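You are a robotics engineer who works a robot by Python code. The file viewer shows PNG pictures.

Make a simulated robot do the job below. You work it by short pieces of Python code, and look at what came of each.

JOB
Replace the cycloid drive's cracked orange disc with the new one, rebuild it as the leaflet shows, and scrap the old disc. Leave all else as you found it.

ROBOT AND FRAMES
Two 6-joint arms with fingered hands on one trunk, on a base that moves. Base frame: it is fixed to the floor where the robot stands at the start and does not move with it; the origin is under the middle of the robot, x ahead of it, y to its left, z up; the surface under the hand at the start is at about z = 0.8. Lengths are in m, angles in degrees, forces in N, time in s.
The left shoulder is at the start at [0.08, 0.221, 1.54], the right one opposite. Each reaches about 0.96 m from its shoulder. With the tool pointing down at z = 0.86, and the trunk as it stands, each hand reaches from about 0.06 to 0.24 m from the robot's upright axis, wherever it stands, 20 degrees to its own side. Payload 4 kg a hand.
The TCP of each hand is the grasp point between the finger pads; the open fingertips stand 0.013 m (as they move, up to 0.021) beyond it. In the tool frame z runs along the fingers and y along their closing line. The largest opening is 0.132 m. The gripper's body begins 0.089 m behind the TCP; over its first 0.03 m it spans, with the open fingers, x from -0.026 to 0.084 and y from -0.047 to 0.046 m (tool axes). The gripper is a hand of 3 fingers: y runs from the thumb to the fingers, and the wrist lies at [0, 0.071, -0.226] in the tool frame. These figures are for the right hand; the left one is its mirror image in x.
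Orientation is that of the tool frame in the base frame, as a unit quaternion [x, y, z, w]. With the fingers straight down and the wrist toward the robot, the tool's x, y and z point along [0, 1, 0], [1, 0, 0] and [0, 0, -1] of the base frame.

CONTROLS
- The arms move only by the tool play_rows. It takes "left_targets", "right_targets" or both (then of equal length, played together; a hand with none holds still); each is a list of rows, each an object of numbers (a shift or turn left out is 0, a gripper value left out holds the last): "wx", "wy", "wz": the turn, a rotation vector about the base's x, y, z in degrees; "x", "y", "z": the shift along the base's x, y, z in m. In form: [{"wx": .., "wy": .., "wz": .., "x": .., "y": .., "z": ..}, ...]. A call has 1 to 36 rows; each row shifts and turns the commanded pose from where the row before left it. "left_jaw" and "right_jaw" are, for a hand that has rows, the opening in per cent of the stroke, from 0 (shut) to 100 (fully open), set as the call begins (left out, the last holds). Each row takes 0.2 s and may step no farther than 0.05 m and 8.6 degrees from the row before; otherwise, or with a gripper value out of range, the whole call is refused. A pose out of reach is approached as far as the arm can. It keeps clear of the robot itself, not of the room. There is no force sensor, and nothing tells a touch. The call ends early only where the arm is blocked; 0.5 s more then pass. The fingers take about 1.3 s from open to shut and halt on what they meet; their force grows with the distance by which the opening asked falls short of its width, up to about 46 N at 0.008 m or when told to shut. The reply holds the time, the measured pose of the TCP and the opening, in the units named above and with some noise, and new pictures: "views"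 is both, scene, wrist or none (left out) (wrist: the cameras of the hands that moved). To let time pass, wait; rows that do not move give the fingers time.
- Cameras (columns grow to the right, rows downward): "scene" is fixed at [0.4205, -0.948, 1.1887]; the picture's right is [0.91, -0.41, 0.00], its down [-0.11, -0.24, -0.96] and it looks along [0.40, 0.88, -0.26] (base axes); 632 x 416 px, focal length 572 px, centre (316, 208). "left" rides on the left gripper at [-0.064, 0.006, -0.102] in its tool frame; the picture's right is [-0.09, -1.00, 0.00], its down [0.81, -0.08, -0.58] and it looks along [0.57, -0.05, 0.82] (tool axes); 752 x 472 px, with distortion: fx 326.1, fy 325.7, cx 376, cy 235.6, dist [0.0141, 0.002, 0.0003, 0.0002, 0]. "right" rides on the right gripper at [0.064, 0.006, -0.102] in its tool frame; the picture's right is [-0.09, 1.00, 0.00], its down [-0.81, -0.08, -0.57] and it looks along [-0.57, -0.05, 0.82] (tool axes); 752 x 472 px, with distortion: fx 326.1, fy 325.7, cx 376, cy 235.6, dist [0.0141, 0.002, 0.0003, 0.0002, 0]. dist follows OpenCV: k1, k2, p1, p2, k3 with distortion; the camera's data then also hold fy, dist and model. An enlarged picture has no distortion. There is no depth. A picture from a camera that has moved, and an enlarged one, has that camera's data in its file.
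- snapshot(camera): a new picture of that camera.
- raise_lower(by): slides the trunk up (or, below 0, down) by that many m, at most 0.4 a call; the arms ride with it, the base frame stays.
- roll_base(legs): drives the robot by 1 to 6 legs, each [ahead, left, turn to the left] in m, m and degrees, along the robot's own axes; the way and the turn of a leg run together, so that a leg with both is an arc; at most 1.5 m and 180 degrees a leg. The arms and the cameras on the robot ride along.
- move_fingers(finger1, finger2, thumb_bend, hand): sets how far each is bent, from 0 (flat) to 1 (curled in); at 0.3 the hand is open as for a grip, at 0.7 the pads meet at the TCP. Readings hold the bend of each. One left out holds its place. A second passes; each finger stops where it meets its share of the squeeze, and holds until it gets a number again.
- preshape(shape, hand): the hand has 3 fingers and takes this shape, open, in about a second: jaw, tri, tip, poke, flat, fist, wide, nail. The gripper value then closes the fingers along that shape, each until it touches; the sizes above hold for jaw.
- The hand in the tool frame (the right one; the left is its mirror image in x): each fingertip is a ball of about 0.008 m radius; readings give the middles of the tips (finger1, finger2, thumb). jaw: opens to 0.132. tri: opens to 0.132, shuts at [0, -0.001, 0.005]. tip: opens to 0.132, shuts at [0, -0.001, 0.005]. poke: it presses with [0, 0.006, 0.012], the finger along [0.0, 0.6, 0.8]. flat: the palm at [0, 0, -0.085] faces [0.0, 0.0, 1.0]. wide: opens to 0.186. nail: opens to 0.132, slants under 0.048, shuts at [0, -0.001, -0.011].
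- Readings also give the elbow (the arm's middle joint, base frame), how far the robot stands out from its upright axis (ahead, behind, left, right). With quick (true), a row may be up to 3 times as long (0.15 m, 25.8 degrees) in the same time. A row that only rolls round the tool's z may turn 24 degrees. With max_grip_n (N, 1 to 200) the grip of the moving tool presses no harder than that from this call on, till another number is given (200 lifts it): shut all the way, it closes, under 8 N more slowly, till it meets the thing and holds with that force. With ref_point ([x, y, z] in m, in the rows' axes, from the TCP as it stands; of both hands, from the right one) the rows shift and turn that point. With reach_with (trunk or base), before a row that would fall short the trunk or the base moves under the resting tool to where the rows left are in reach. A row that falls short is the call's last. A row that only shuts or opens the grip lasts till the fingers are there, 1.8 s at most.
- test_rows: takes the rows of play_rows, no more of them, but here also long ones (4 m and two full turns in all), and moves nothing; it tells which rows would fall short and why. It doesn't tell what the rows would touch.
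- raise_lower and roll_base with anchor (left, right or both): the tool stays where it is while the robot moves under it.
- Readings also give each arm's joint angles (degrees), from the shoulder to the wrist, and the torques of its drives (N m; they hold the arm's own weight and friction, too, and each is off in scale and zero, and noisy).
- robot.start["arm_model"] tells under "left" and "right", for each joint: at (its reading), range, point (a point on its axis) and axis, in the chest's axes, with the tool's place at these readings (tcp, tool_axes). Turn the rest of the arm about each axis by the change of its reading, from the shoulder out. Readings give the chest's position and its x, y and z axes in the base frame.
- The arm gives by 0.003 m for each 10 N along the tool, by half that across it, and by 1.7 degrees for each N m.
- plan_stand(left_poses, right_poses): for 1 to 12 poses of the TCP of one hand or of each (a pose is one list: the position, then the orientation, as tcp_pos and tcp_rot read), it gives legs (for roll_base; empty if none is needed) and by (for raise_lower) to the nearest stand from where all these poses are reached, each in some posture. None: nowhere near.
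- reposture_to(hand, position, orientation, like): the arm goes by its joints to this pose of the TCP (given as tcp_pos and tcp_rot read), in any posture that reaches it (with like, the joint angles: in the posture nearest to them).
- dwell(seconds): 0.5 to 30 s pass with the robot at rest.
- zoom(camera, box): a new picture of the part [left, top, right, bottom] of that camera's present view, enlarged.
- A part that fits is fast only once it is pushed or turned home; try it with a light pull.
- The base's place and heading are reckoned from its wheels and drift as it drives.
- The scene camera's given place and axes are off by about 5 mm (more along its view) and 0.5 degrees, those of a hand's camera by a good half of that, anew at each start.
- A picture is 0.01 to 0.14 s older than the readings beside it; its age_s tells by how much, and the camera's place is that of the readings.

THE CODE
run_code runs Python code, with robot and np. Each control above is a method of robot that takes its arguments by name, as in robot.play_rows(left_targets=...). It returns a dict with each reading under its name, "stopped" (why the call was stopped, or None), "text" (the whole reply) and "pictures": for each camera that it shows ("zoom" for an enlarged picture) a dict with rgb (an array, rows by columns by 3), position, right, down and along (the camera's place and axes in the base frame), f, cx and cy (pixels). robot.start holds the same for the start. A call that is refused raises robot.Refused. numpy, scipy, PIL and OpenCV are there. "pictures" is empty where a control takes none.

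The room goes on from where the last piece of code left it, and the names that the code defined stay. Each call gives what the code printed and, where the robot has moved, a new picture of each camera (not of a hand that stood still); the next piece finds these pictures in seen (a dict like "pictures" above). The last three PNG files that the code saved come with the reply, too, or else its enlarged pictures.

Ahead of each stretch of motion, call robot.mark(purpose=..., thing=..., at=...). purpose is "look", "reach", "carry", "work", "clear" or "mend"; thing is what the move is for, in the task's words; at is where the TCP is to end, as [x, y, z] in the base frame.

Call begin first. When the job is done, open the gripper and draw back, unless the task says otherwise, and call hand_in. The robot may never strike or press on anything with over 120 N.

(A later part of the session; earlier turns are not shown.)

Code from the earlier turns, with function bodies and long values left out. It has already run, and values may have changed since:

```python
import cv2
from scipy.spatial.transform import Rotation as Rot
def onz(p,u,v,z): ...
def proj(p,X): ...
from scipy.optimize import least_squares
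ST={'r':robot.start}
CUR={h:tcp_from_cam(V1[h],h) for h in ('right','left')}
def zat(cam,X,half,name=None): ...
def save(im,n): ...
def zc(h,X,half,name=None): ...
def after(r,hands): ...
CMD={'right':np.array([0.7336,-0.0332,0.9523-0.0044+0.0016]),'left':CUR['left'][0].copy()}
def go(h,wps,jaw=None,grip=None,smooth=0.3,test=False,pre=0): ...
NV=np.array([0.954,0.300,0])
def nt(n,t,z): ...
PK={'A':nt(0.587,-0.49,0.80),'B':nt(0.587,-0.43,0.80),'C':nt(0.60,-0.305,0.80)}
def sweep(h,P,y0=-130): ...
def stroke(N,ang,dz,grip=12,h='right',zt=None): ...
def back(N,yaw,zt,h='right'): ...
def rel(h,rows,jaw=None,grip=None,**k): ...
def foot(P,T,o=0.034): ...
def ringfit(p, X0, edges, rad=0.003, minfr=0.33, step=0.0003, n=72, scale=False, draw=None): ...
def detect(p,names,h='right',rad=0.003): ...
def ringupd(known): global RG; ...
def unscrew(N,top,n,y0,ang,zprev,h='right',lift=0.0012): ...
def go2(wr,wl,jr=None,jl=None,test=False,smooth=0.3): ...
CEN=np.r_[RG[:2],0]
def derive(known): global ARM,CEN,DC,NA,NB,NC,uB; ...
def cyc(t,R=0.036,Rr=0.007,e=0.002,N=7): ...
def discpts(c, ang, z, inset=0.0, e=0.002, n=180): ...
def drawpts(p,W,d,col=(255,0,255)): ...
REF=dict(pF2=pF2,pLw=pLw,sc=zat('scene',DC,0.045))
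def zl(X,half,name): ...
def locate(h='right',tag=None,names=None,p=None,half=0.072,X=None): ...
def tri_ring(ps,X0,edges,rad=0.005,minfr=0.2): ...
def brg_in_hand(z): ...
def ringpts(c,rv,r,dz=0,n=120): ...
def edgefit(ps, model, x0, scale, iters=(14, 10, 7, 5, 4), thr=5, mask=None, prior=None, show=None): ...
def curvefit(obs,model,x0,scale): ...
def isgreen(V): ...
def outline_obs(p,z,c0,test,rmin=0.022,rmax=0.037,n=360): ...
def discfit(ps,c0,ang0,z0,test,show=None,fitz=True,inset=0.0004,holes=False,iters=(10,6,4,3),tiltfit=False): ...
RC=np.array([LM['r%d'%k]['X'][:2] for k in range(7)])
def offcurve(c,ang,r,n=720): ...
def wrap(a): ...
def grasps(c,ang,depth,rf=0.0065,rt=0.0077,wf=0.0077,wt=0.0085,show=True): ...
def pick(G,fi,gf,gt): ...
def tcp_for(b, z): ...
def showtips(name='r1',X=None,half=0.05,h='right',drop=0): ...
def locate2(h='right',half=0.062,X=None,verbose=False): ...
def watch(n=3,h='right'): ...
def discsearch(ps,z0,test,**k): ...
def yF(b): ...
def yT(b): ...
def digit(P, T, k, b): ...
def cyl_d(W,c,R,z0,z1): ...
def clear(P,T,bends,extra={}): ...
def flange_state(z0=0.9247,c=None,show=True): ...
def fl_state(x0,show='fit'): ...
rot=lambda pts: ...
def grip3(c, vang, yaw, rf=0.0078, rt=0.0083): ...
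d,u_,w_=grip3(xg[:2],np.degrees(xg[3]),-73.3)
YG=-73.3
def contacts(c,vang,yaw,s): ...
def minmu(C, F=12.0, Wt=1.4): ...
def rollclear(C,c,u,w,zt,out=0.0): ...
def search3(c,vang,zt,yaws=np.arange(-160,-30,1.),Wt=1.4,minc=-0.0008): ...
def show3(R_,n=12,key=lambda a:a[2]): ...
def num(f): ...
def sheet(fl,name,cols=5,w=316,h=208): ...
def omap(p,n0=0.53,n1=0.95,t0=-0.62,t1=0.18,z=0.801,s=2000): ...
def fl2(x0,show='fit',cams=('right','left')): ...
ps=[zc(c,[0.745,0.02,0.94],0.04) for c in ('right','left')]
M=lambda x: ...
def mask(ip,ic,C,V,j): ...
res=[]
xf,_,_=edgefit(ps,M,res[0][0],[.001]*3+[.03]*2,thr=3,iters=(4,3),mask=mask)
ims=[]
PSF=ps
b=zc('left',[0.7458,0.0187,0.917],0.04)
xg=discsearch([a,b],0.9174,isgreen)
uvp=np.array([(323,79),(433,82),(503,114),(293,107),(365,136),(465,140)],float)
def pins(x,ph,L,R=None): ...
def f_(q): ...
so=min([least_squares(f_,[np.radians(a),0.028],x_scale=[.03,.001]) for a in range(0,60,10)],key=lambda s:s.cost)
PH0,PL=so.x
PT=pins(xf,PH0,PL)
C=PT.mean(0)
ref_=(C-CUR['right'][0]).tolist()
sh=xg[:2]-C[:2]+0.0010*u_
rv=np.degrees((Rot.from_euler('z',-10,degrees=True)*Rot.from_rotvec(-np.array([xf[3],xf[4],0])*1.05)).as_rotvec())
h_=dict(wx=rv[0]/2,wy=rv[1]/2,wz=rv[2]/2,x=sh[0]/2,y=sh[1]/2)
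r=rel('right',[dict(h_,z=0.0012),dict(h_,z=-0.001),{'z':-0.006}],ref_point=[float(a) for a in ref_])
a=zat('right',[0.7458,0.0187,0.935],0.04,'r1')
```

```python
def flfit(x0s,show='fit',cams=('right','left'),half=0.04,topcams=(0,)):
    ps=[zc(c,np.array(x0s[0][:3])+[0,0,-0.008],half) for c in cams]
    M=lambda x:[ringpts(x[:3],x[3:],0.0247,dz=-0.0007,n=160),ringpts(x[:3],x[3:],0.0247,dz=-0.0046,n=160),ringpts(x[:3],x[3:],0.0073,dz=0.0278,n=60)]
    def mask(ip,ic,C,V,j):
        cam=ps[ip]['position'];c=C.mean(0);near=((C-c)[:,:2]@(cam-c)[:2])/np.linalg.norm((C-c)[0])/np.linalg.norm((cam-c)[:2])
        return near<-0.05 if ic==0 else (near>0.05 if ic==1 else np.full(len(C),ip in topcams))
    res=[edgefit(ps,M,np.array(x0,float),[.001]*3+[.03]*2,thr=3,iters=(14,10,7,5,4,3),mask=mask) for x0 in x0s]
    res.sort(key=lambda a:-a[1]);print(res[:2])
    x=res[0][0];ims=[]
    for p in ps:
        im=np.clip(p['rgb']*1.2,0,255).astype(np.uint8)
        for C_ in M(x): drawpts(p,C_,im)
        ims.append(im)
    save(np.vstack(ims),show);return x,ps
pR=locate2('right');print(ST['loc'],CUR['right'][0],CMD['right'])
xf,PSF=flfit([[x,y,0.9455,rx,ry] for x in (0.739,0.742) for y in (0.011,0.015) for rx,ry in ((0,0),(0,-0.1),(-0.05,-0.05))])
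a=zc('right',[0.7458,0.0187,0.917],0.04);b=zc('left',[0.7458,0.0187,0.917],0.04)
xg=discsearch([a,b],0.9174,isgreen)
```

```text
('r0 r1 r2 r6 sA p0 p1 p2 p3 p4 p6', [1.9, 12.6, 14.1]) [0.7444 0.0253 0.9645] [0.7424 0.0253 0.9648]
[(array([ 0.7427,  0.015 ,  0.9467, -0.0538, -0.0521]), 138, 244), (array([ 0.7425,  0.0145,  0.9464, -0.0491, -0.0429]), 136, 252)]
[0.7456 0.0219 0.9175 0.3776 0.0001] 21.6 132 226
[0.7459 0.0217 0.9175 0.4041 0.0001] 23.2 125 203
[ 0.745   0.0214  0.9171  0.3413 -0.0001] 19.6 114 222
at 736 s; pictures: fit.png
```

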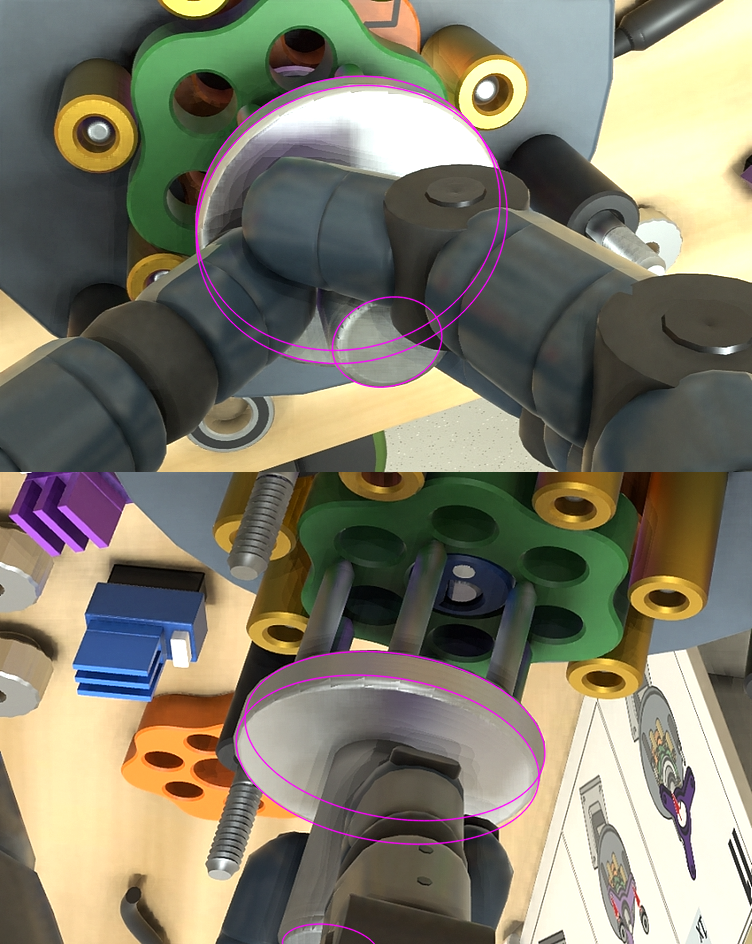

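```python
uvp=np.array([(345,87),(441,68),(530,107)],float)
def f_(q):
    uv=proj(PSF[1],pins(xf,q[0],PL));return np.concatenate([uv[np.argmin(np.linalg.norm(uv-p_,axis=1))]-p_ for p_ in uvp])
so=min([least_squares(f_,[np.radians(a)],x_scale=[.03]) for a in range(0,60,10)],key=lambda s:s.cost)
print(np.degrees(so.x[0])%60,np.round(so.fun,1));PH0=so.x[0]
PT=pins(xf,PH0,PL);print(PT,PT.mean(0));print([onz(PSF[1],p_,0.9176) if True else 0 for p_ in uvp] if 0 else '')
def topplot(xg,PT,name,holes_at=30,extra=[]):
    S=np.full((700,700,3),255,np.uint8);sc=7000
    px=lambda P:(int(350-(P[1]-CEN[1])*sc),int(350-(P[0]-CEN[0])*sc))
    cv2.polylines(S,[np.array([px(p) for p in discpts(xg[:2],np.degrees(xg[3]),0)])],True,(0,150,0),1)
    for k in range(6):
        a=xg[3]+np.radians(holes_at+60*k);cv2.circle(S,px(xg[:2]+0.018*np.array([np.cos(a),np.sin(a)])),int(0.00525*sc),(0,150,0),1)
    cv2.circle(S,px(xg),int(0.009*sc),(0,0,255),1)
    for c in RC: cv2.circle(S,px(c),int(0.007*sc),(200,150,0),1)
    for p in PT: cv2.circle(S,px(p),int(0.0025*sc),(0,0,0),1);cv2.circle(S,px(p),int(0.0012*sc),(0,0,0),-1);cv2.putText(S,'%.1f'%((p[2]-0.9174)*1e3),px(p+[0,-0.003,0]),0,.5,(255,0,0),1)
    for p,r_,col in extra: cv2.circle(S,px(p),int(r_*sc),col,1)
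    save(S,name)
P0,T0=CUR['right'];W=P0+np.array(ST['r']['right_fingertips'])@T0.T
Rf=Rot.from_rotvec([xf[3],xf[4],0]).as_matrix()
xg=np.array([0.7456,0.0213,0.9175,np.radians(21.3),0])
topplot(xg,PT,'g',extra=[(w,0.0075,(255,0,255)) for w in W]+[(xf[:3]+Rf[:,2]*0.015,0.0083,(90,90,90))])
print(W)
a=zc('left',[0.744,0.015,0.922],0.025);im=np.clip(a['rgb']*1.5,0,255).astype(np.uint8);drawpts(a,PT,im);save(np.ascontiguousarray(np.rot90(im,2)),'l1')
a=zat('scene',[0.744,0.015,0.925],0.026);save(np.clip(a['rgb']*1.5,0,255).astype(np.uint8),'s1')
```

```text
52.18475669097721 [ 2.1  4.8 -2.4  3.7 -1.9  7. ]
[[ 0.7552  0.0277  0.9184]
 [ 0.7374  0.0301  0.9173]
 [ 0.7263  0.0159  0.9175]
 [ 0.7331 -0.0007  0.9188]
 [ 0.7509 -0.0032  0.9198]
 [ 0.762   0.011   0.9196]] [0.7441 0.0135 0.9186]

[[0.7567 0.0255 0.9628]
 [0.7356 0.0006 0.9595]
 [0.7431 0.0327 0.9588]]
at 736 s; pictures: g.png, l1.png, s1.png
```

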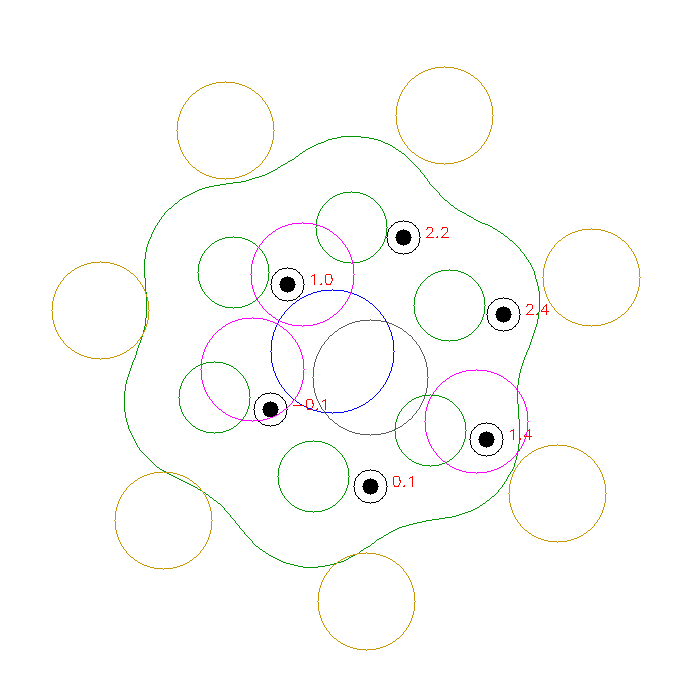

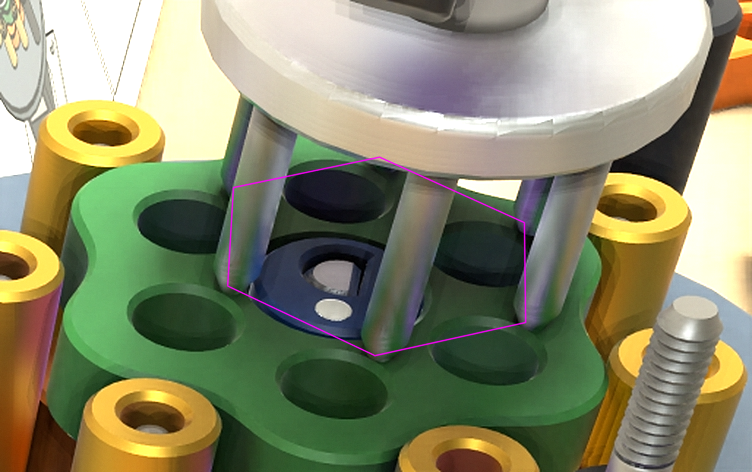

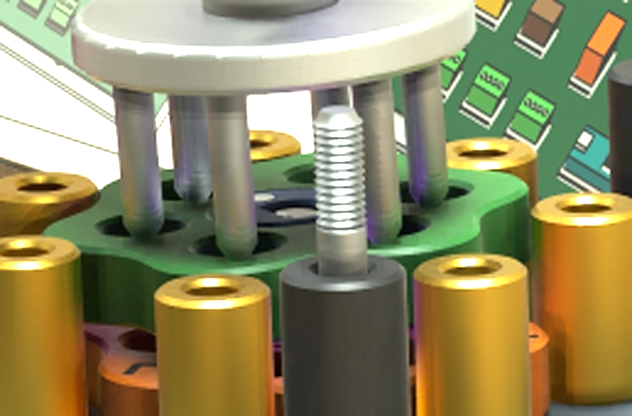

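```python
robot.mark(purpose='clear',thing='output flange',at=[0.745,0.025,0.965])
ex_=CUR['right'][1][:,0]*0.001
r=rel('right',[{'x':ex_[0],'y':ex_[1]},{},{}],jaw=0.064,grip=20)
print(r['right_fingertips'],r['right_joint torques'])
pR=locate2('right');print(ST['loc'],CUR['right'][0],CMD['right'])
xf,PSF=flfit([[x,y,0.9455,0,0] for x in (0.742,0.745) for y in (0.011,0.015)],topcams=(0,1))
a=zat('scene',[0.744,0.015,0.935],0.04);save(np.clip(a['rgb']*1.3,0,255).astype(np.uint8),'s1')
```

```text
t=736.8 [0.746  0.0257 0.9639] [0.746, 0.0245, 0.9639] yaw -83.3 open 0.0641 bend [0.51, 0.51, 0.51]
[[0.011, 0.0403, 0.005], [-0.0117, 0.0404, 0.0047], [-0.0003, -0.0418, 0.0042]] [0.3, 17.56, -0.53, 5.58, 0.03, -0.08, -0.02]
('r0 r1 r2 r3 r4 r5 r6 sA p0 p1 p2 p3 p4 p5 p6', [1.4, 3.6, 5.1]) [0.7455 0.0256 0.9633] [0.7434 0.0254 0.9648]
[(array([0.7407, 0.0112, 0.9454, 0.094 , 0.0863]), 56, 127), (array([ 0.7403,  0.015 ,  0.9443, -0.0102,  0.0575]), 53, 129)]
at 737 s; pictures: scene, right, fit.png, s1.png
```

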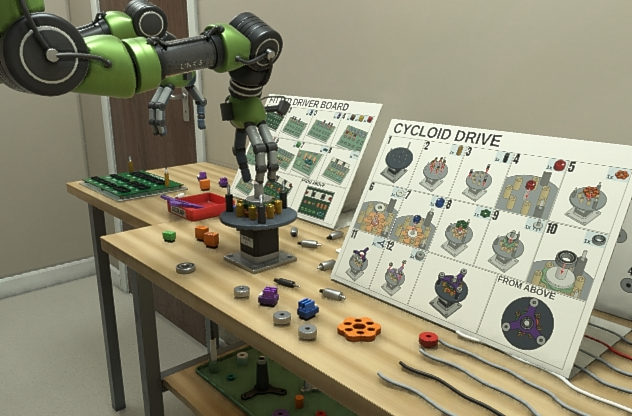

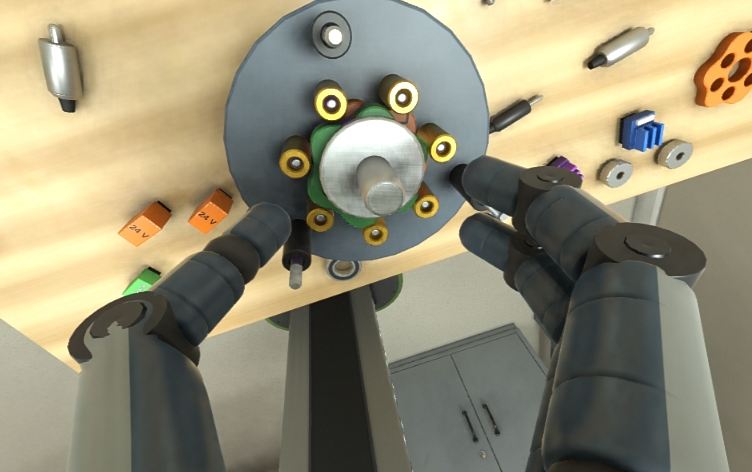

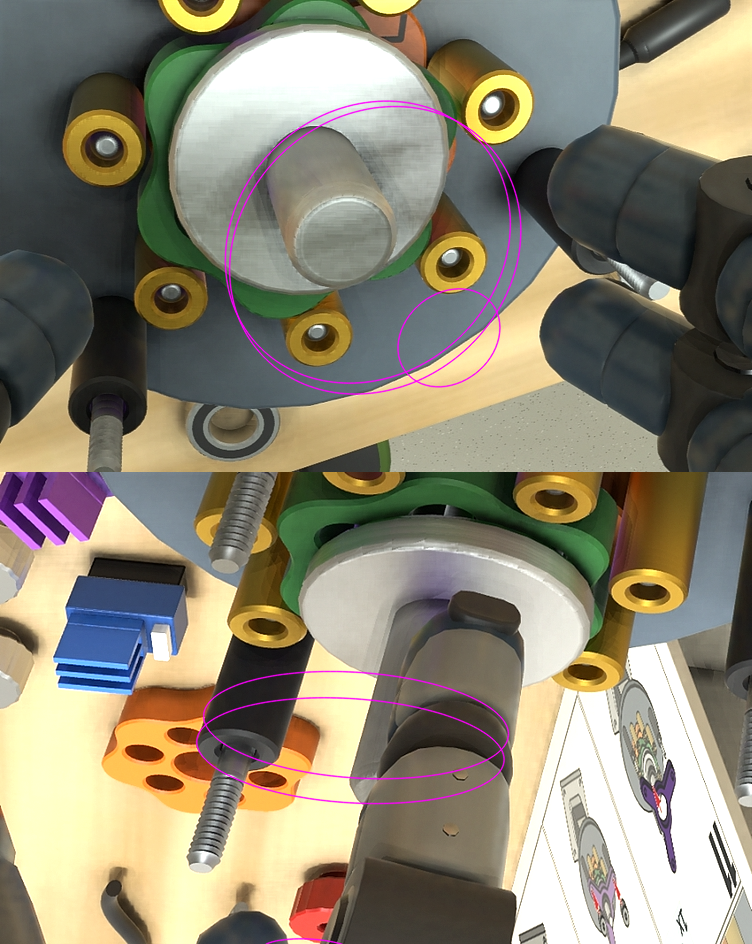

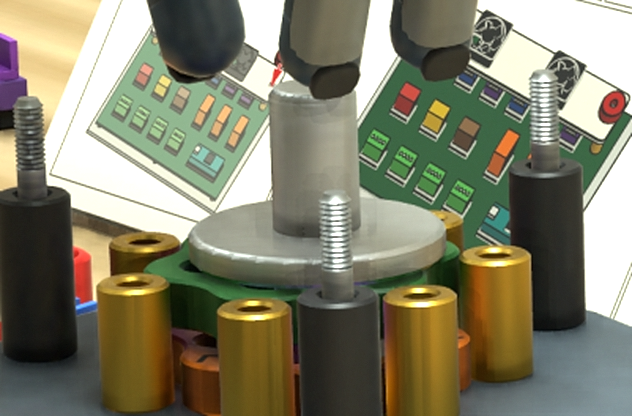

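```python
PK['fl']=nt(0.743,-0.058,0.801);print(PK['fl'])
Pt=CEN[:2]-0.0060*u_
robot.mark(purpose='mend',thing='output flange',at=[Pt[0],Pt[1],0.9385])
off=np.array([0.0012,0.0002,0.0])
r=go('right',[(np.r_[Pt,0.955]-off,YG,0.04),(np.r_[Pt,0.9388]-off,YG,0.04)],jaw=0.024,grip=20)
pR=locate2('right');print(ST['loc'],CUR['right'][0],CMD['right'])
xf=fl2(np.array([0.7458,0.0187,0.9242,0,0]))
D=PK['fl'][:2]-CEN[:2];print(D,np.linalg.norm(D))
def carry_rows(D,dz):
    n_=np.r_[NV[:2]]
    L=[(0,0.022,0),(0,0.022,0),(0.23,0.004,0.004),(0.33,0,0.001),(0.29,-0.02,-0.003),(0.15,-0.043,-0.002),(0,-0.047,0)]
    rows=[dict(x=D[0]*f+n_[0]*b,y=D[1]*f+n_[1]*b,z=z) for f,z,b in L]
    rem=dz-sum(r_['z'] for r_ in rows)
    rows+=[dict(z=rem*0.8),dict(z=rem*0.2)]
    return rows
rows=carry_rows(D,-0.0955);print(rows)
print(robot.test_rows(right_targets=[{k:float(v) for k,v in r_.items()} for r_ in rows])['text'].split('\n')[0])
```

```text
[0.7262 0.1676 0.801 ]
  t=738.6 [0.7458 0.0256 0.9374] [0.7456, 0.025, 0.9385] yaw -73.3 open 0.0241 bend [0.63, 0.63, 0.63]
('r0 r1 r2 r4 p0 p1 p2', [1.2, 1.3, 1.6]) [0.7444 0.0248 0.9385] [0.7429 0.0243 0.9388]
flange [ 0.7467  0.0192  0.9237 -0.0038  0.0024] 121 239 in tool [0.0006 0.006  0.0148]
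[-0.0196  0.1488] 0.15010783034651443
[{'x': np.float64(0.0), 'y': np.float64(0.0), 'z': 0.022}, {'x': np.float64(0.0), 'y': np.float64(0.0), 'z': 0.022}, {'x': np.float64(-0.0006971285965795999), 'y': np.float64(0.0354285488000662), 'z': 0.004}, {'x': np.float64(-0.005521358421179426), 'y': np.float64(0.04941052653922542), 'z': 0}, {'x': np.float64(-0.008552466491339495), 'y': np.float64(0.04225773544356173), 'z': -0.02}, {'x': np.float64(-0.004851344736899739), 'y': np.float64(0.021722966608738823), 'z': -0.043}, {'x': np.float64(0.0), 'y': np.float64(0.0), 'z': -0.047}, {'z': -0.026800000000000004}, {'z': -0.006700000000000001}]
every row is in reach
at 739 s; pictures: scene, right, fit.png
```

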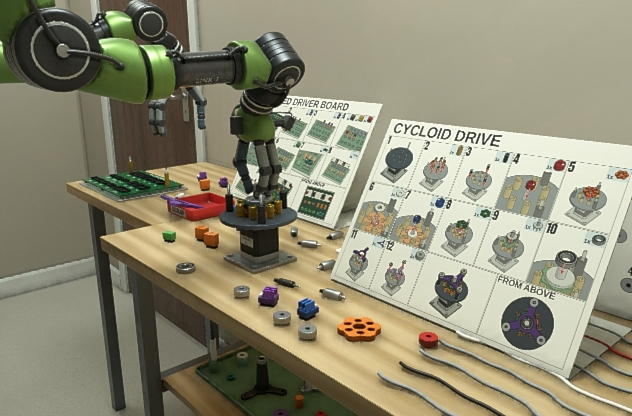

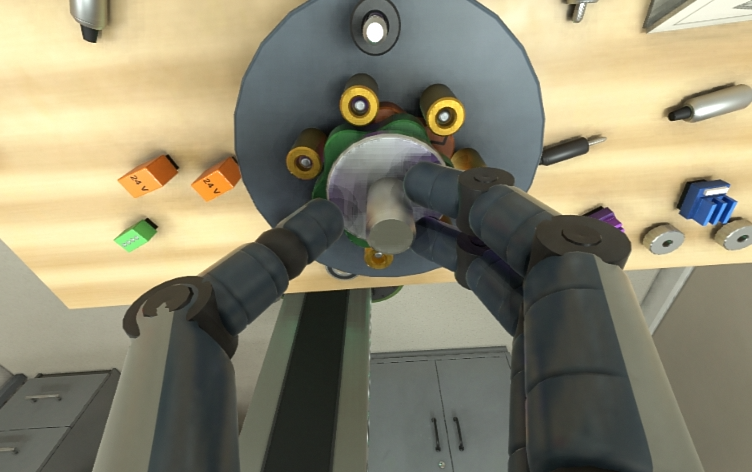

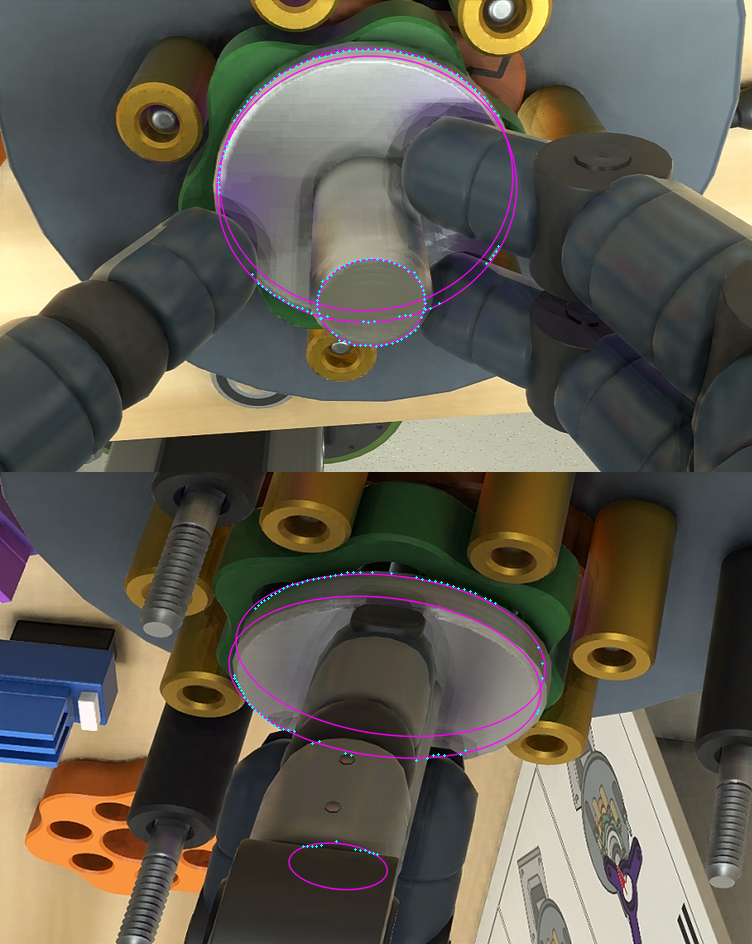

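```python
robot.mark(purpose='reach',thing='output flange',at=[0.7444,0.0248,0.9385])
r=robot.move_fingers(finger1=0.70,finger2=0.70,thumb_bend=0.705,hand='right');after(r,['right'])
print(r['right_fingertips'],r['right_joint torques'])
a=zat('right',[0.7458,0.0187,0.93],0.035,'r1');zl([0.7458,0.0187,0.93],0.04,'l1');zat('scene',[0.7458,0.0187,0.925],0.035,'s1');
```

```text
t=740.0 [0.7447 0.0254 0.9399] [0.7449, 0.0239, 0.9403] yaw -73.4 open 0.0082 bend [0.69, 0.71, 0.7]
[[0.0124, 0.0093, 0.0061], [-0.0123, 0.0049, 0.0051], [-0.0003, -0.0118, 0.0052]] [0.75, 17.53, -0.64, 4.57, 0.06, -0.49, 0.32]
at 741 s; pictures: scene, right, r1.png, l1.png, s1.png
```

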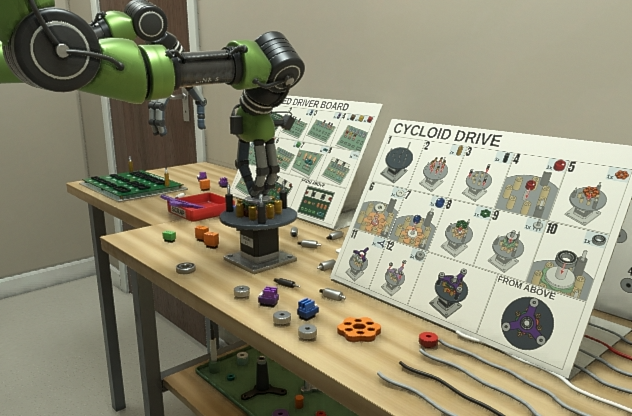

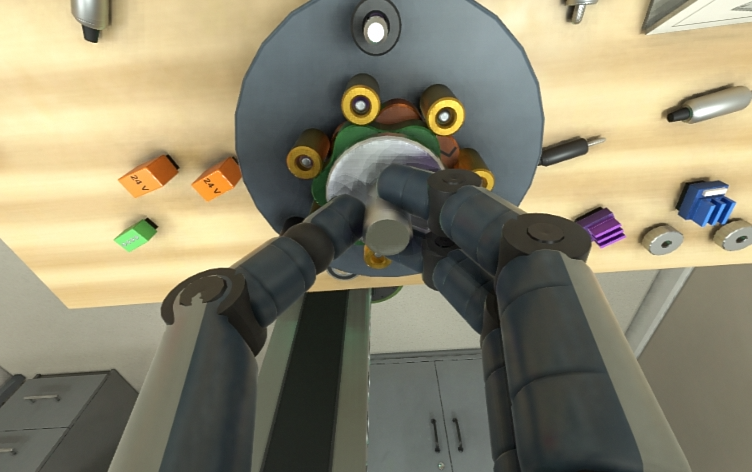

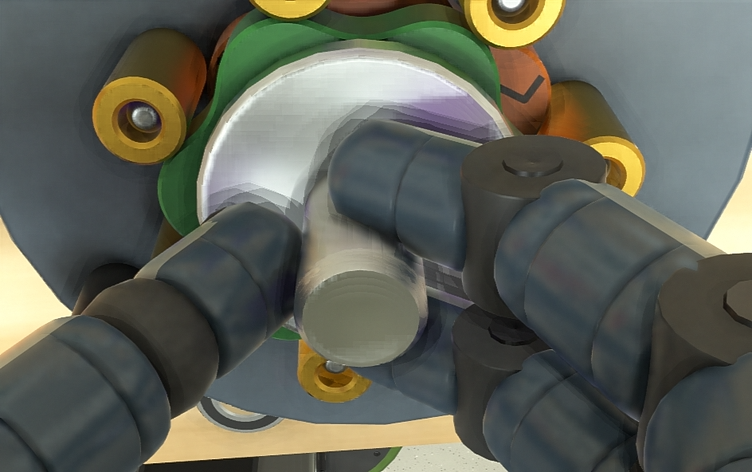

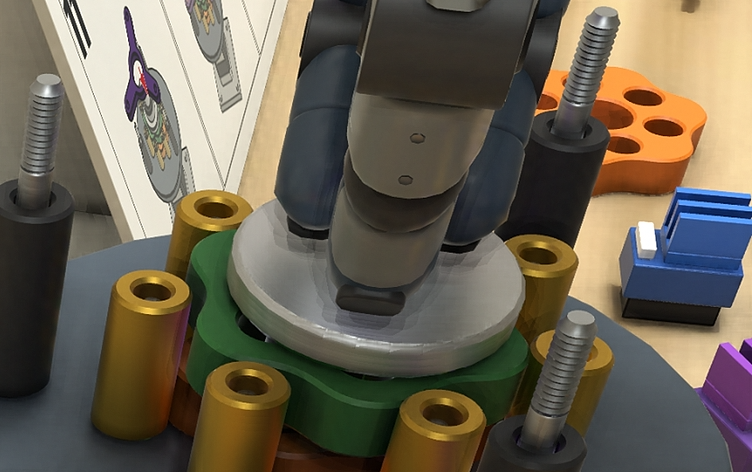

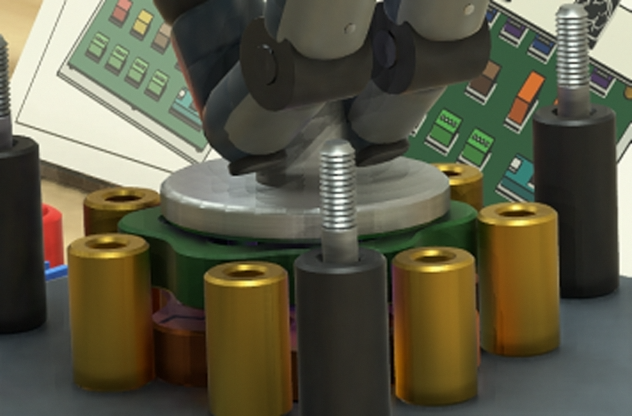

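```python
r=watch(1)
ft=np.array(r['right_fingertips'])[:,1]*1e3
if abs(ft[0]-ft[1])<3.6 and ft[2]>-11.3 and max(ft[:2])<10.6:
    robot.mark(purpose='carry',thing='output flange',at=[PK['fl'][0]-0.0017,PK['fl'][1]+0.0058,0.8455])
    r=rel('right',carry_rows(D,-0.0935),views='both')
    print(r['right_fingertips'],r['right_joint torques'])
    X=PK['fl']+[0,0,0.025]
    zat('right',X,0.045,'r1');zl(X,0.05,'l1');zat('scene',X,0.05,'s1')
else: print('uneven',ft)
```

```text
744.2 [0.7448, 0.0238, 0.94] [0.71, 0.7, 0.7] [[0.0125, 0.0066, 0.0042], [-0.0126, 0.0083, 0.0066], [-0.0006, -0.0096, 0.0035]] [0.27, 18.39, -0.58, 5.33, 0.12, -0.29, 0.0]
  t=744.2 [0.7446 0.0246 0.9392] [0.7448, 0.0238, 0.94] yaw -73.3 open 0.0058 bend [0.71, 0.7, 0.7]
  t=746.6 [0.7248 0.1721 0.8451] [0.7252, 0.1726, 0.8456] yaw -73.4 open 0.0049 bend [0.71, 0.69, 0.7]
[[0.0125, 0.0066, 0.0042], [-0.0123, 0.0093, 0.007], [0.0006, -0.0093, 0.0045]] [-0.65, 21.67, -0.51, 4.07, 0.26, -0.38, 0.07]
at 747 s; pictures: scene, right, r1.png, l1.png, s1.png
```

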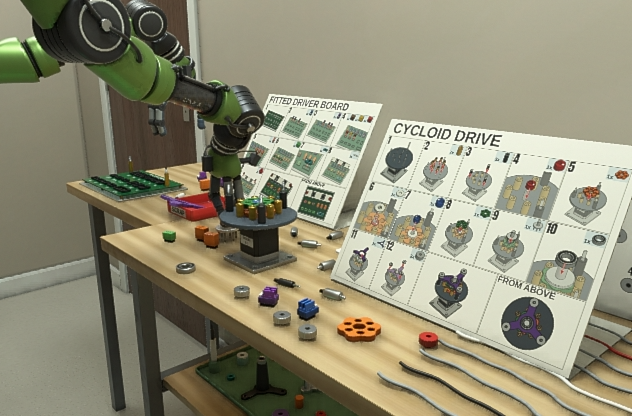

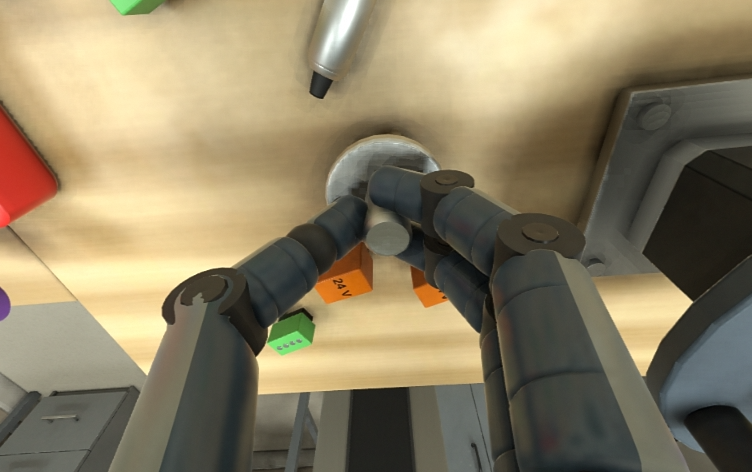

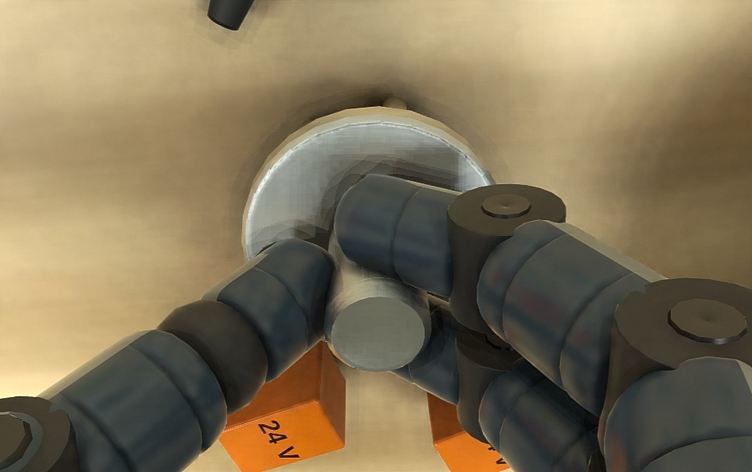

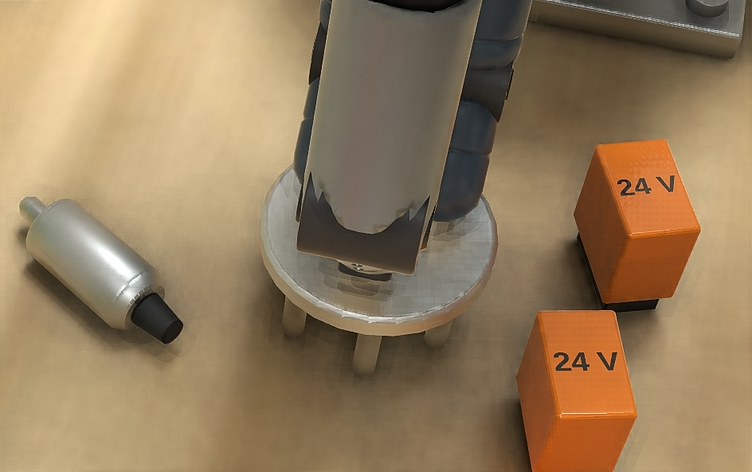

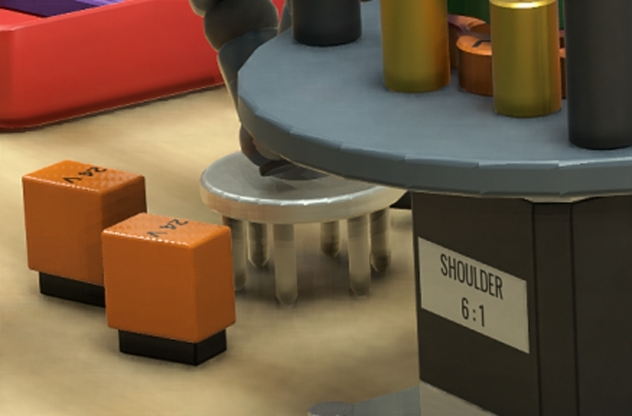

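```python
r=rel('right',[{'z':-0.0018}],views='none')
robot.mark(purpose='clear',thing='output flange',at=[0.7248,0.172,0.90])
r=rel('right',[{},{},{}],jaw=0.04,grip=20)
print(r['right_fingertips'],r['right_joint torques'])
X=PK['fl']+[0,0,0.025]
zat('right',X,0.045,'r1');zl(X,0.05,'l1');zat('scene',X,0.05,'s1');
```

```text
t=747.4 [0.7257 0.1725 0.8427] [0.7258, 0.1716, 0.8435] yaw -73.4 open 0.0046 bend [0.71, 0.69, 0.7]
  t=749.2 [0.7256 0.1727 0.8424] [0.7257, 0.1717, 0.8432] yaw -73.4 open 0.0409 bend [0.58, 0.58, 0.58]
[[0.0119, 0.0281, 0.005], [-0.0118, 0.028, 0.005], [-0.0005, -0.0296, 0.0043]] [0.31, 22.76, -0.5, 4.68, 0.17, -0.27, -0.01]
at 749 s; pictures: scene, right, r1.png, l1.png, s1.png
```

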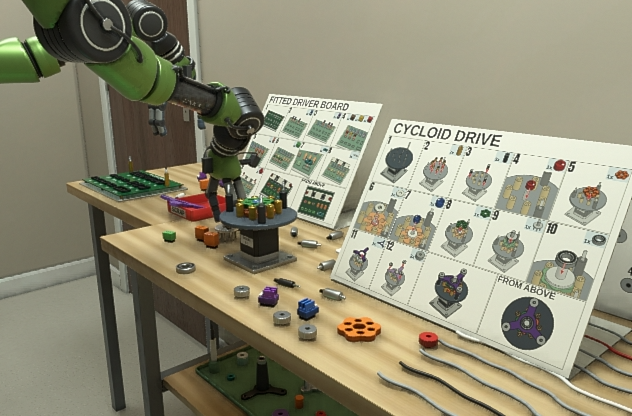

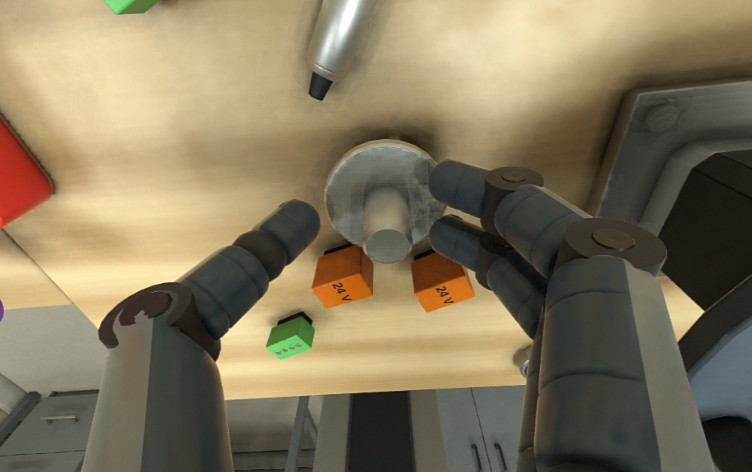

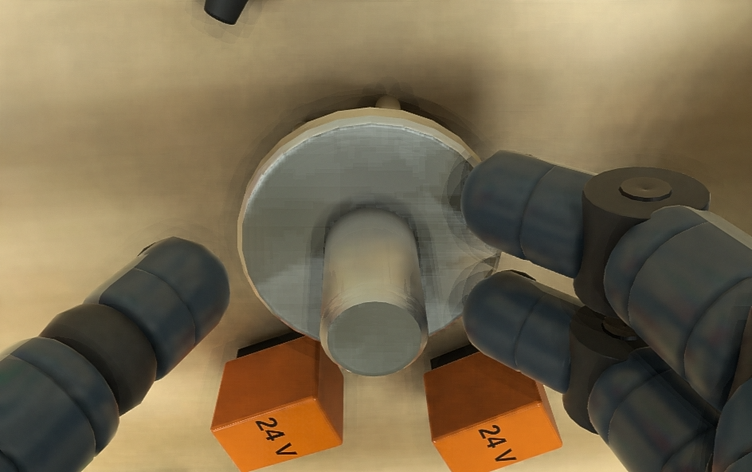

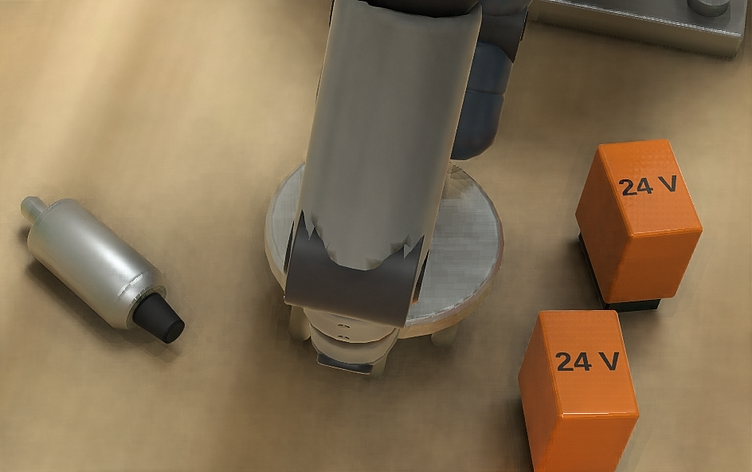

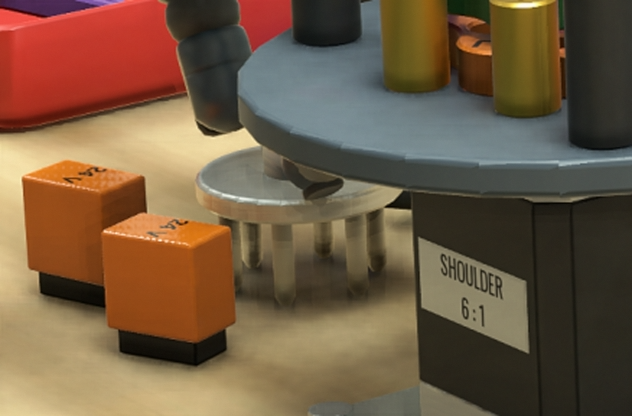

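```python
pR=zc('right',PK['fl']+[0,0,0.028],0.04)
PK['fl_tcp']=CUR['right'][0].copy();print(PK['fl_tcp'],CMD['right'])
robot.mark(purpose='reach',thing='green disc',at=[0.743,0.022,0.9143])
c=CMD['right']
r=go('right',[(np.r_[c[:2],0.90],None,0.15),(np.r_[c[0]+0.003,c[1]-0.03,0.968],None,0.2),(np.r_[0.743,0.04,0.970],-76.7,0.2),(np.r_[0.742,0.022,0.955],-76.7,0.1)],jaw=0.064)
pR=locate2('right');print(ST['loc'],CUR['right'][0],CMD['right'])
pL=locate2('left')
a=zc('right',[0.7458,0.0187,0.917],0.04);b=zc('left',[0.7458,0.0187,0.917],0.04)
xg=discsearch([a,b],0.9174,isgreen)
xg,n_,N_=discfit([a,b],xg[:2],np.degrees(xg[3]),0.9174,isgreen,show='g')
print(xg,np.degrees(xg[3]),n_,N_, 'ecc',np.degrees(np.arctan2(*(xg[:2]-CEN[:2])[::-1])),np.linalg.norm(xg[:2]-CEN[:2]))
save(zc('right',[0.7458,0.0187,0.917],0.014)['rgb'],'r1')
```

```text
[0.7256 0.1727 0.8424] [0.7233 0.1731 0.8435]
  t=751.8 [0.7434 0.0205 0.9552] [0.7452, 0.0201, 0.9549] yaw -76.8 open 0.0637 bend [0.51, 0.51, 0.51]
('r0 r1 r2 r3 r4 r5 r6 p0 p1 p2 p3 p4 p5 p6', [1.4, 1.6, 3.4]) [0.7436 0.0214 0.9547] [0.742 0.022 0.955]
[ 0.7454  0.0209  0.9175  0.38   -0.0003] 21.8 194 317
[ 0.7454  0.0209  0.9175  0.3777 -0.0002] 21.6 187 320
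[ 0.7454  0.0209  0.9175  0.3775 -0.0002] 21.6 183 317
[ 0.7454  0.0209  0.9175  0.3775 -0.0002] 21.631557418427292 188 318 ecc 102.31182455038604 0.0022281581459263583
at 752 s; pictures: scene, right, g.png, r1.png
```

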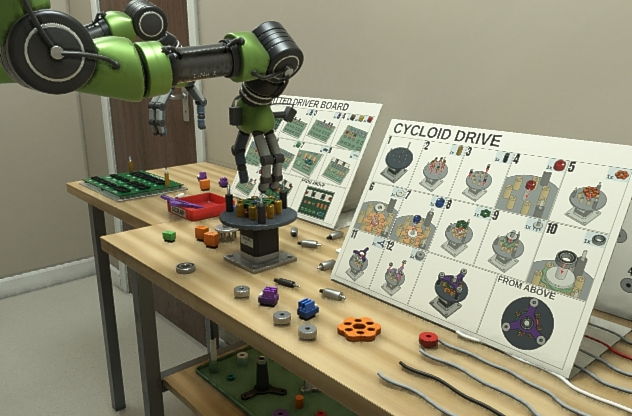

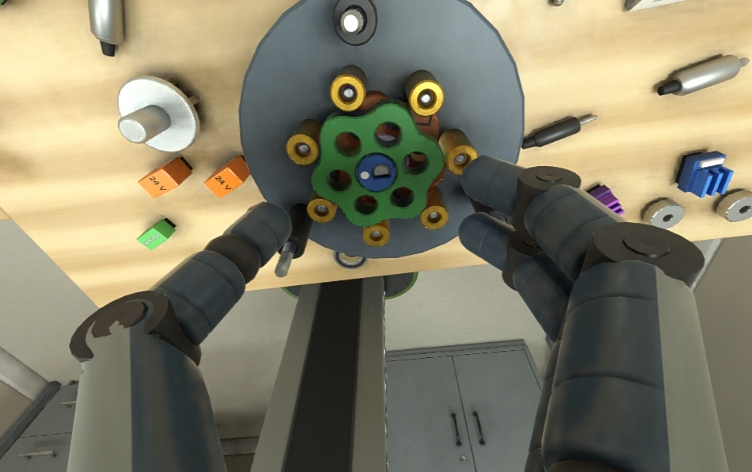

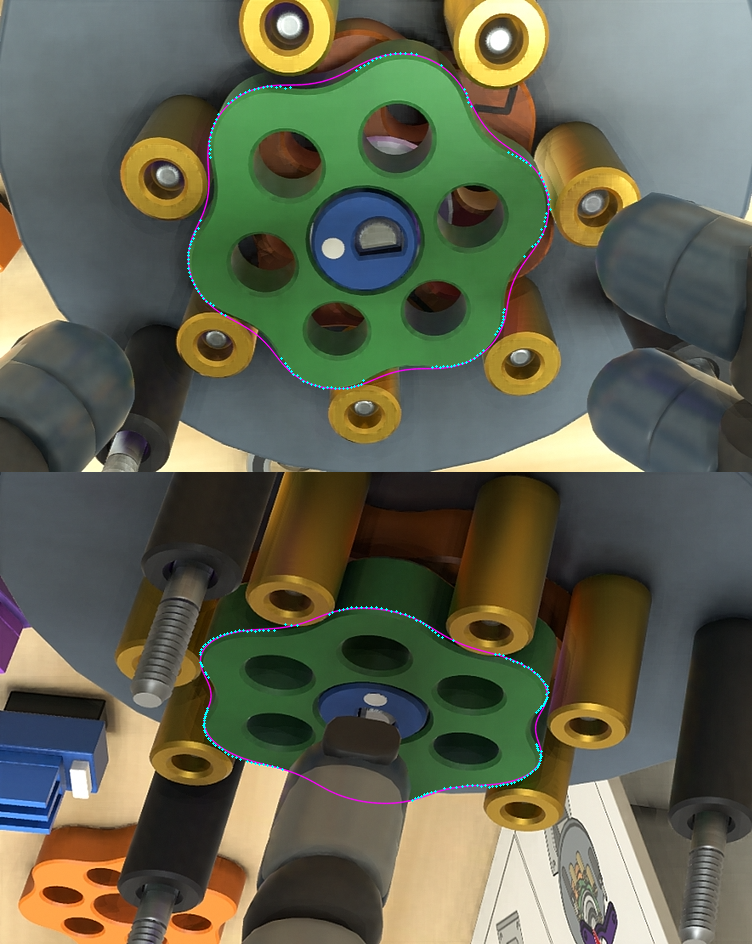

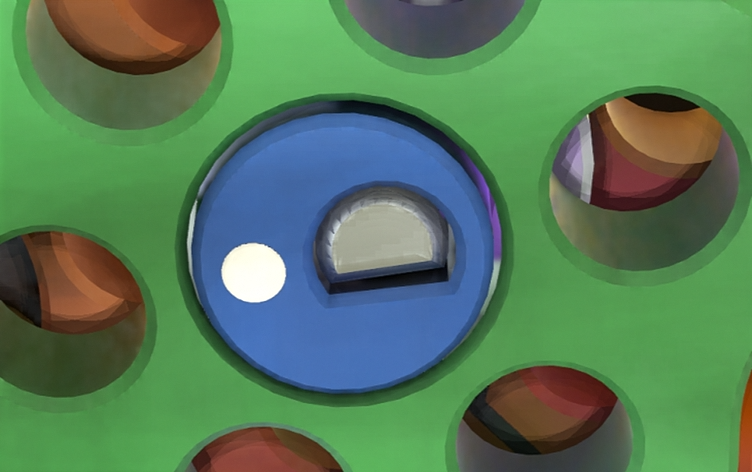

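```python
REF['green']=zc('right',[0.7458,0.0187,0.917],0.04);REF['cam']=zc('right',[0.7458,0.0187,0.917],0.014);REF['xg']=xg.copy()
def search2(c,vang,zt,yaws=np.arange(-150,-44,0.5),minc=0.0005):
    R_=[]
    for yaw in yaws:
        for s in np.arange(-0.013,0.0131,0.0005):
            o=contacts(c,vang,yaw,s)
            if o is None: continue
            C,u,w=o;cl=rollclear(C,c,u,w,zt,out=0.003)
            if cl[2]<minc: continue
            for k in (0,1):
                if cl[k]<minc: continue
                a,b=C[k][1],C[2][1];L=(b-a)/np.linalg.norm(b-a)
                offs=a[0]*L[1]-a[1]*L[0]
                af=np.degrees(np.arccos(C[k][2]@L));at=np.degrees(np.arccos(-C[2][2]@L))
                R_.append((yaw,s,k,offs,af,at,cl[k],cl[2],C[k][0][1],C[2][0][1],C[1-k][0][1]))
    return R_
R2=search2(xg[:2],np.degrees(xg[3]),0.9095)
print(len(R2))
for a in sorted(R2,key=lambda a:abs(a[3])*2000+max(a[4],a[5])/3-min(a[6],a[7])*3000)[:14]:
    print('yaw %.1f s %.1f finger%d off %.1f ang %.0f %.0f clear %.1f %.1f y %.1f %.1f idle %.1f'%(a[0],a[1]*1e3,a[2]+1,a[3]*1e3,a[4],a[5],a[6]*1e3,a[7]*1e3,a[8]*1e3,a[9]*1e3,a[10]*1e3))
```

```text
71
yaw -146.5 s -12.0 finger1 off 3.6 ang 29 6 clear 1.3 1.2 y 36.5 -37.5 idle 29.9
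yaw -146.5 s -12.5 finger1 off 3.8 ang 30 8 clear 1.5 1.7 y 36.3 -37.4 idle 29.5
yaw -146.0 s -12.5 finger1 off 3.9 ang 30 8 clear 1.5 2.0 y 36.4 -37.4 idle 29.5
yaw -128.0 s 0.0 finger2 off 3.8 ang 30 8 clear 1.5 1.7 y 34.3 -39.4 idle 34.1
yaw -146.5 s -11.5 finger1 off 3.3 ang 28 4 clear 0.8 0.8 y 36.6 -37.7 idle 30.2
yaw -146.0 s -12.0 finger1 off 3.5 ang 29 7 clear 1.0 1.5 y 36.6 -37.5 idle 29.9
yaw -145.5 s -13.0 finger1 off 4.1 ang 31 11 clear 1.7 1.7 y 36.4 -37.2 idle 29.1
yaw -128.0 s 0.5 finger2 off 3.6 ang 28 6 clear 1.0 1.2 y 34.7 -39.4 idle 33.7
yaw -128.5 s 0.5 finger2 off 3.5 ang 29 6 clear 1.3 0.9 y 34.5 -39.4 idle 33.8
yaw -146.0 s -11.5 finger1 off 3.2 ang 27 5 clear 0.5 1.1 y 36.7 -37.7 idle 30.2
yaw -145.5 s -12.5 finger1 off 3.8 ang 30 9 clear 1.2 2.2 y 36.5 -37.4 idle 29.5
yaw -147.0 s -12.0 finger1 off 3.5 ang 29 6 clear 1.6 0.9 y 36.4 -37.5 idle 29.9
yaw -127.5 s 0.0 finger2 off 3.9 ang 30 8 clear 1.2 2.0 y 34.4 -39.4 idle 34.0
yaw -145.5 s -12.0 finger1 off 3.5 ang 28 7 clear 0.7 1.8 y 36.7 -37.5 idle 29.8
at 752 s; pictures: 2100_zoom.png, 2102_zoom.png
```

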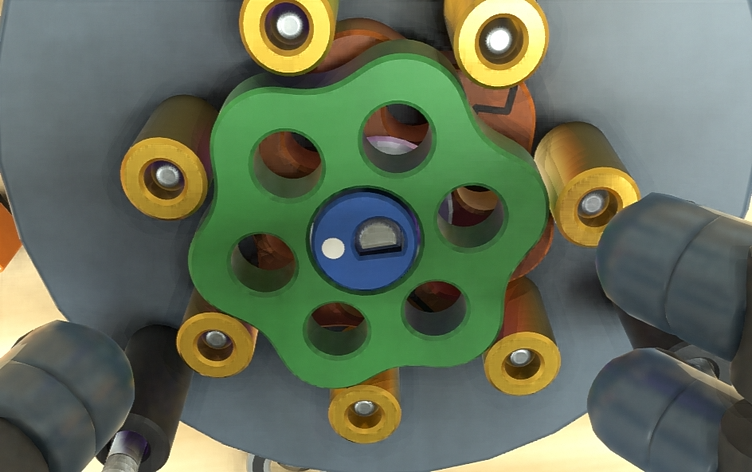

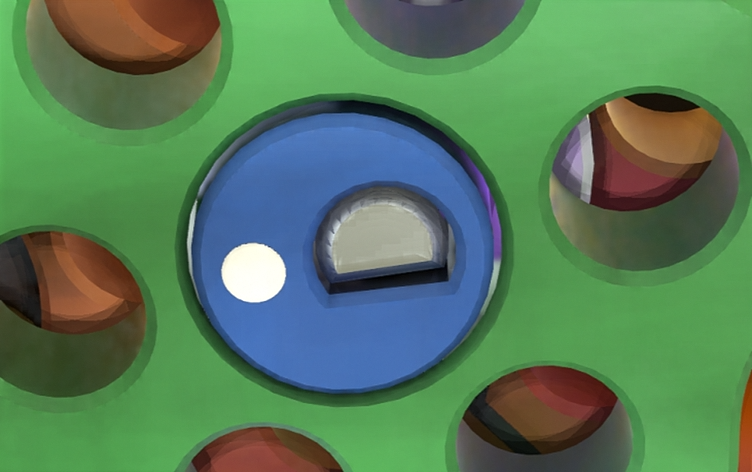

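```python
for lo,hi in ((-150,-135),(-135,-115),(-115,-88),(-88,-66),(-66,-40)):
    S_=[a for a in R2 if lo<=a[0]<hi]
    for a in sorted(S_,key=lambda a:abs(a[3])*1000+max(a[4],a[5])/3-min(a[6],a[7])*3000)[:3]:
        print('yaw %.1f s %.1f finger%d off %.1f ang %.0f %.0f clear %.1f %.1f y %.1f %.1f idle %.1f'%(a[0],a[1]*1e3,a[2]+1,a[3]*1e3,a[4],a[5],a[6]*1e3,a[7]*1e3,a[8]*1e3,a[9]*1e3,a[10]*1e3))
    print()
```

```text
yaw -146.5 s -12.5 finger1 off 3.8 ang 30 8 clear 1.5 1.7 y 36.3 -37.4 idle 29.5
yaw -146.0 s -12.5 finger1 off 3.9 ang 30 8 clear 1.5 2.0 y 36.4 -37.4 idle 29.5
yaw -145.5 s -13.0 finger1 off 4.1 ang 31 11 clear 1.7 1.7 y 36.4 -37.2 idle 29.1

yaw -121.5 s 2.5 finger1 off -7.9 ang 6 10 clear 0.7 1.1 y 31.3 -39.3 idle 36.9
yaw -128.0 s 0.0 finger2 off 3.8 ang 30 8 clear 1.5 1.7 y 34.3 -39.4 idle 34.1
yaw -128.0 s 0.5 finger2 off 3.6 ang 28 6 clear 1.0 1.2 y 34.7 -39.4 idle 33.7

yaw -95.5 s -13.0 finger1 off 5.3 ang 20 1 clear 1.0 0.7 y 34.4 -36.8 idle 28.6
yaw -95.0 s -13.0 finger1 off 5.2 ang 22 0 clear 0.7 1.0 y 34.5 -36.9 idle 28.7

yaw -76.5 s -1.0 finger2 off 6.4 ang 12 4 clear 0.7 1.3 y 31.9 -39.1 idle 36.3
yaw -75.0 s -2.0 finger2 off 7.2 ang 11 9 clear 0.5 2.0 y 31.4 -39.3 idle 36.6
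yaw -69.5 s 0.5 finger1 off -4.1 ang 31 10 clear 0.9 0.9 y 34.1 -39.4 idle 34.3

yaw -51.5 s 13.0 finger2 off -4.1 ang 31 11 clear 1.1 1.2 y 36.4 -37.2 idle 29.1
yaw -51.0 s 13.0 finger2 off -4.2 ang 31 10 clear 1.4 0.9 y 36.3 -37.2 idle 29.1
yaw -51.5 s 12.5 finger2 off -3.8 ang 29 9 clear 0.6 0.8 y 36.6 -37.3 idle 29.5
at 752 s; pictures: none, as the robot has not moved
```

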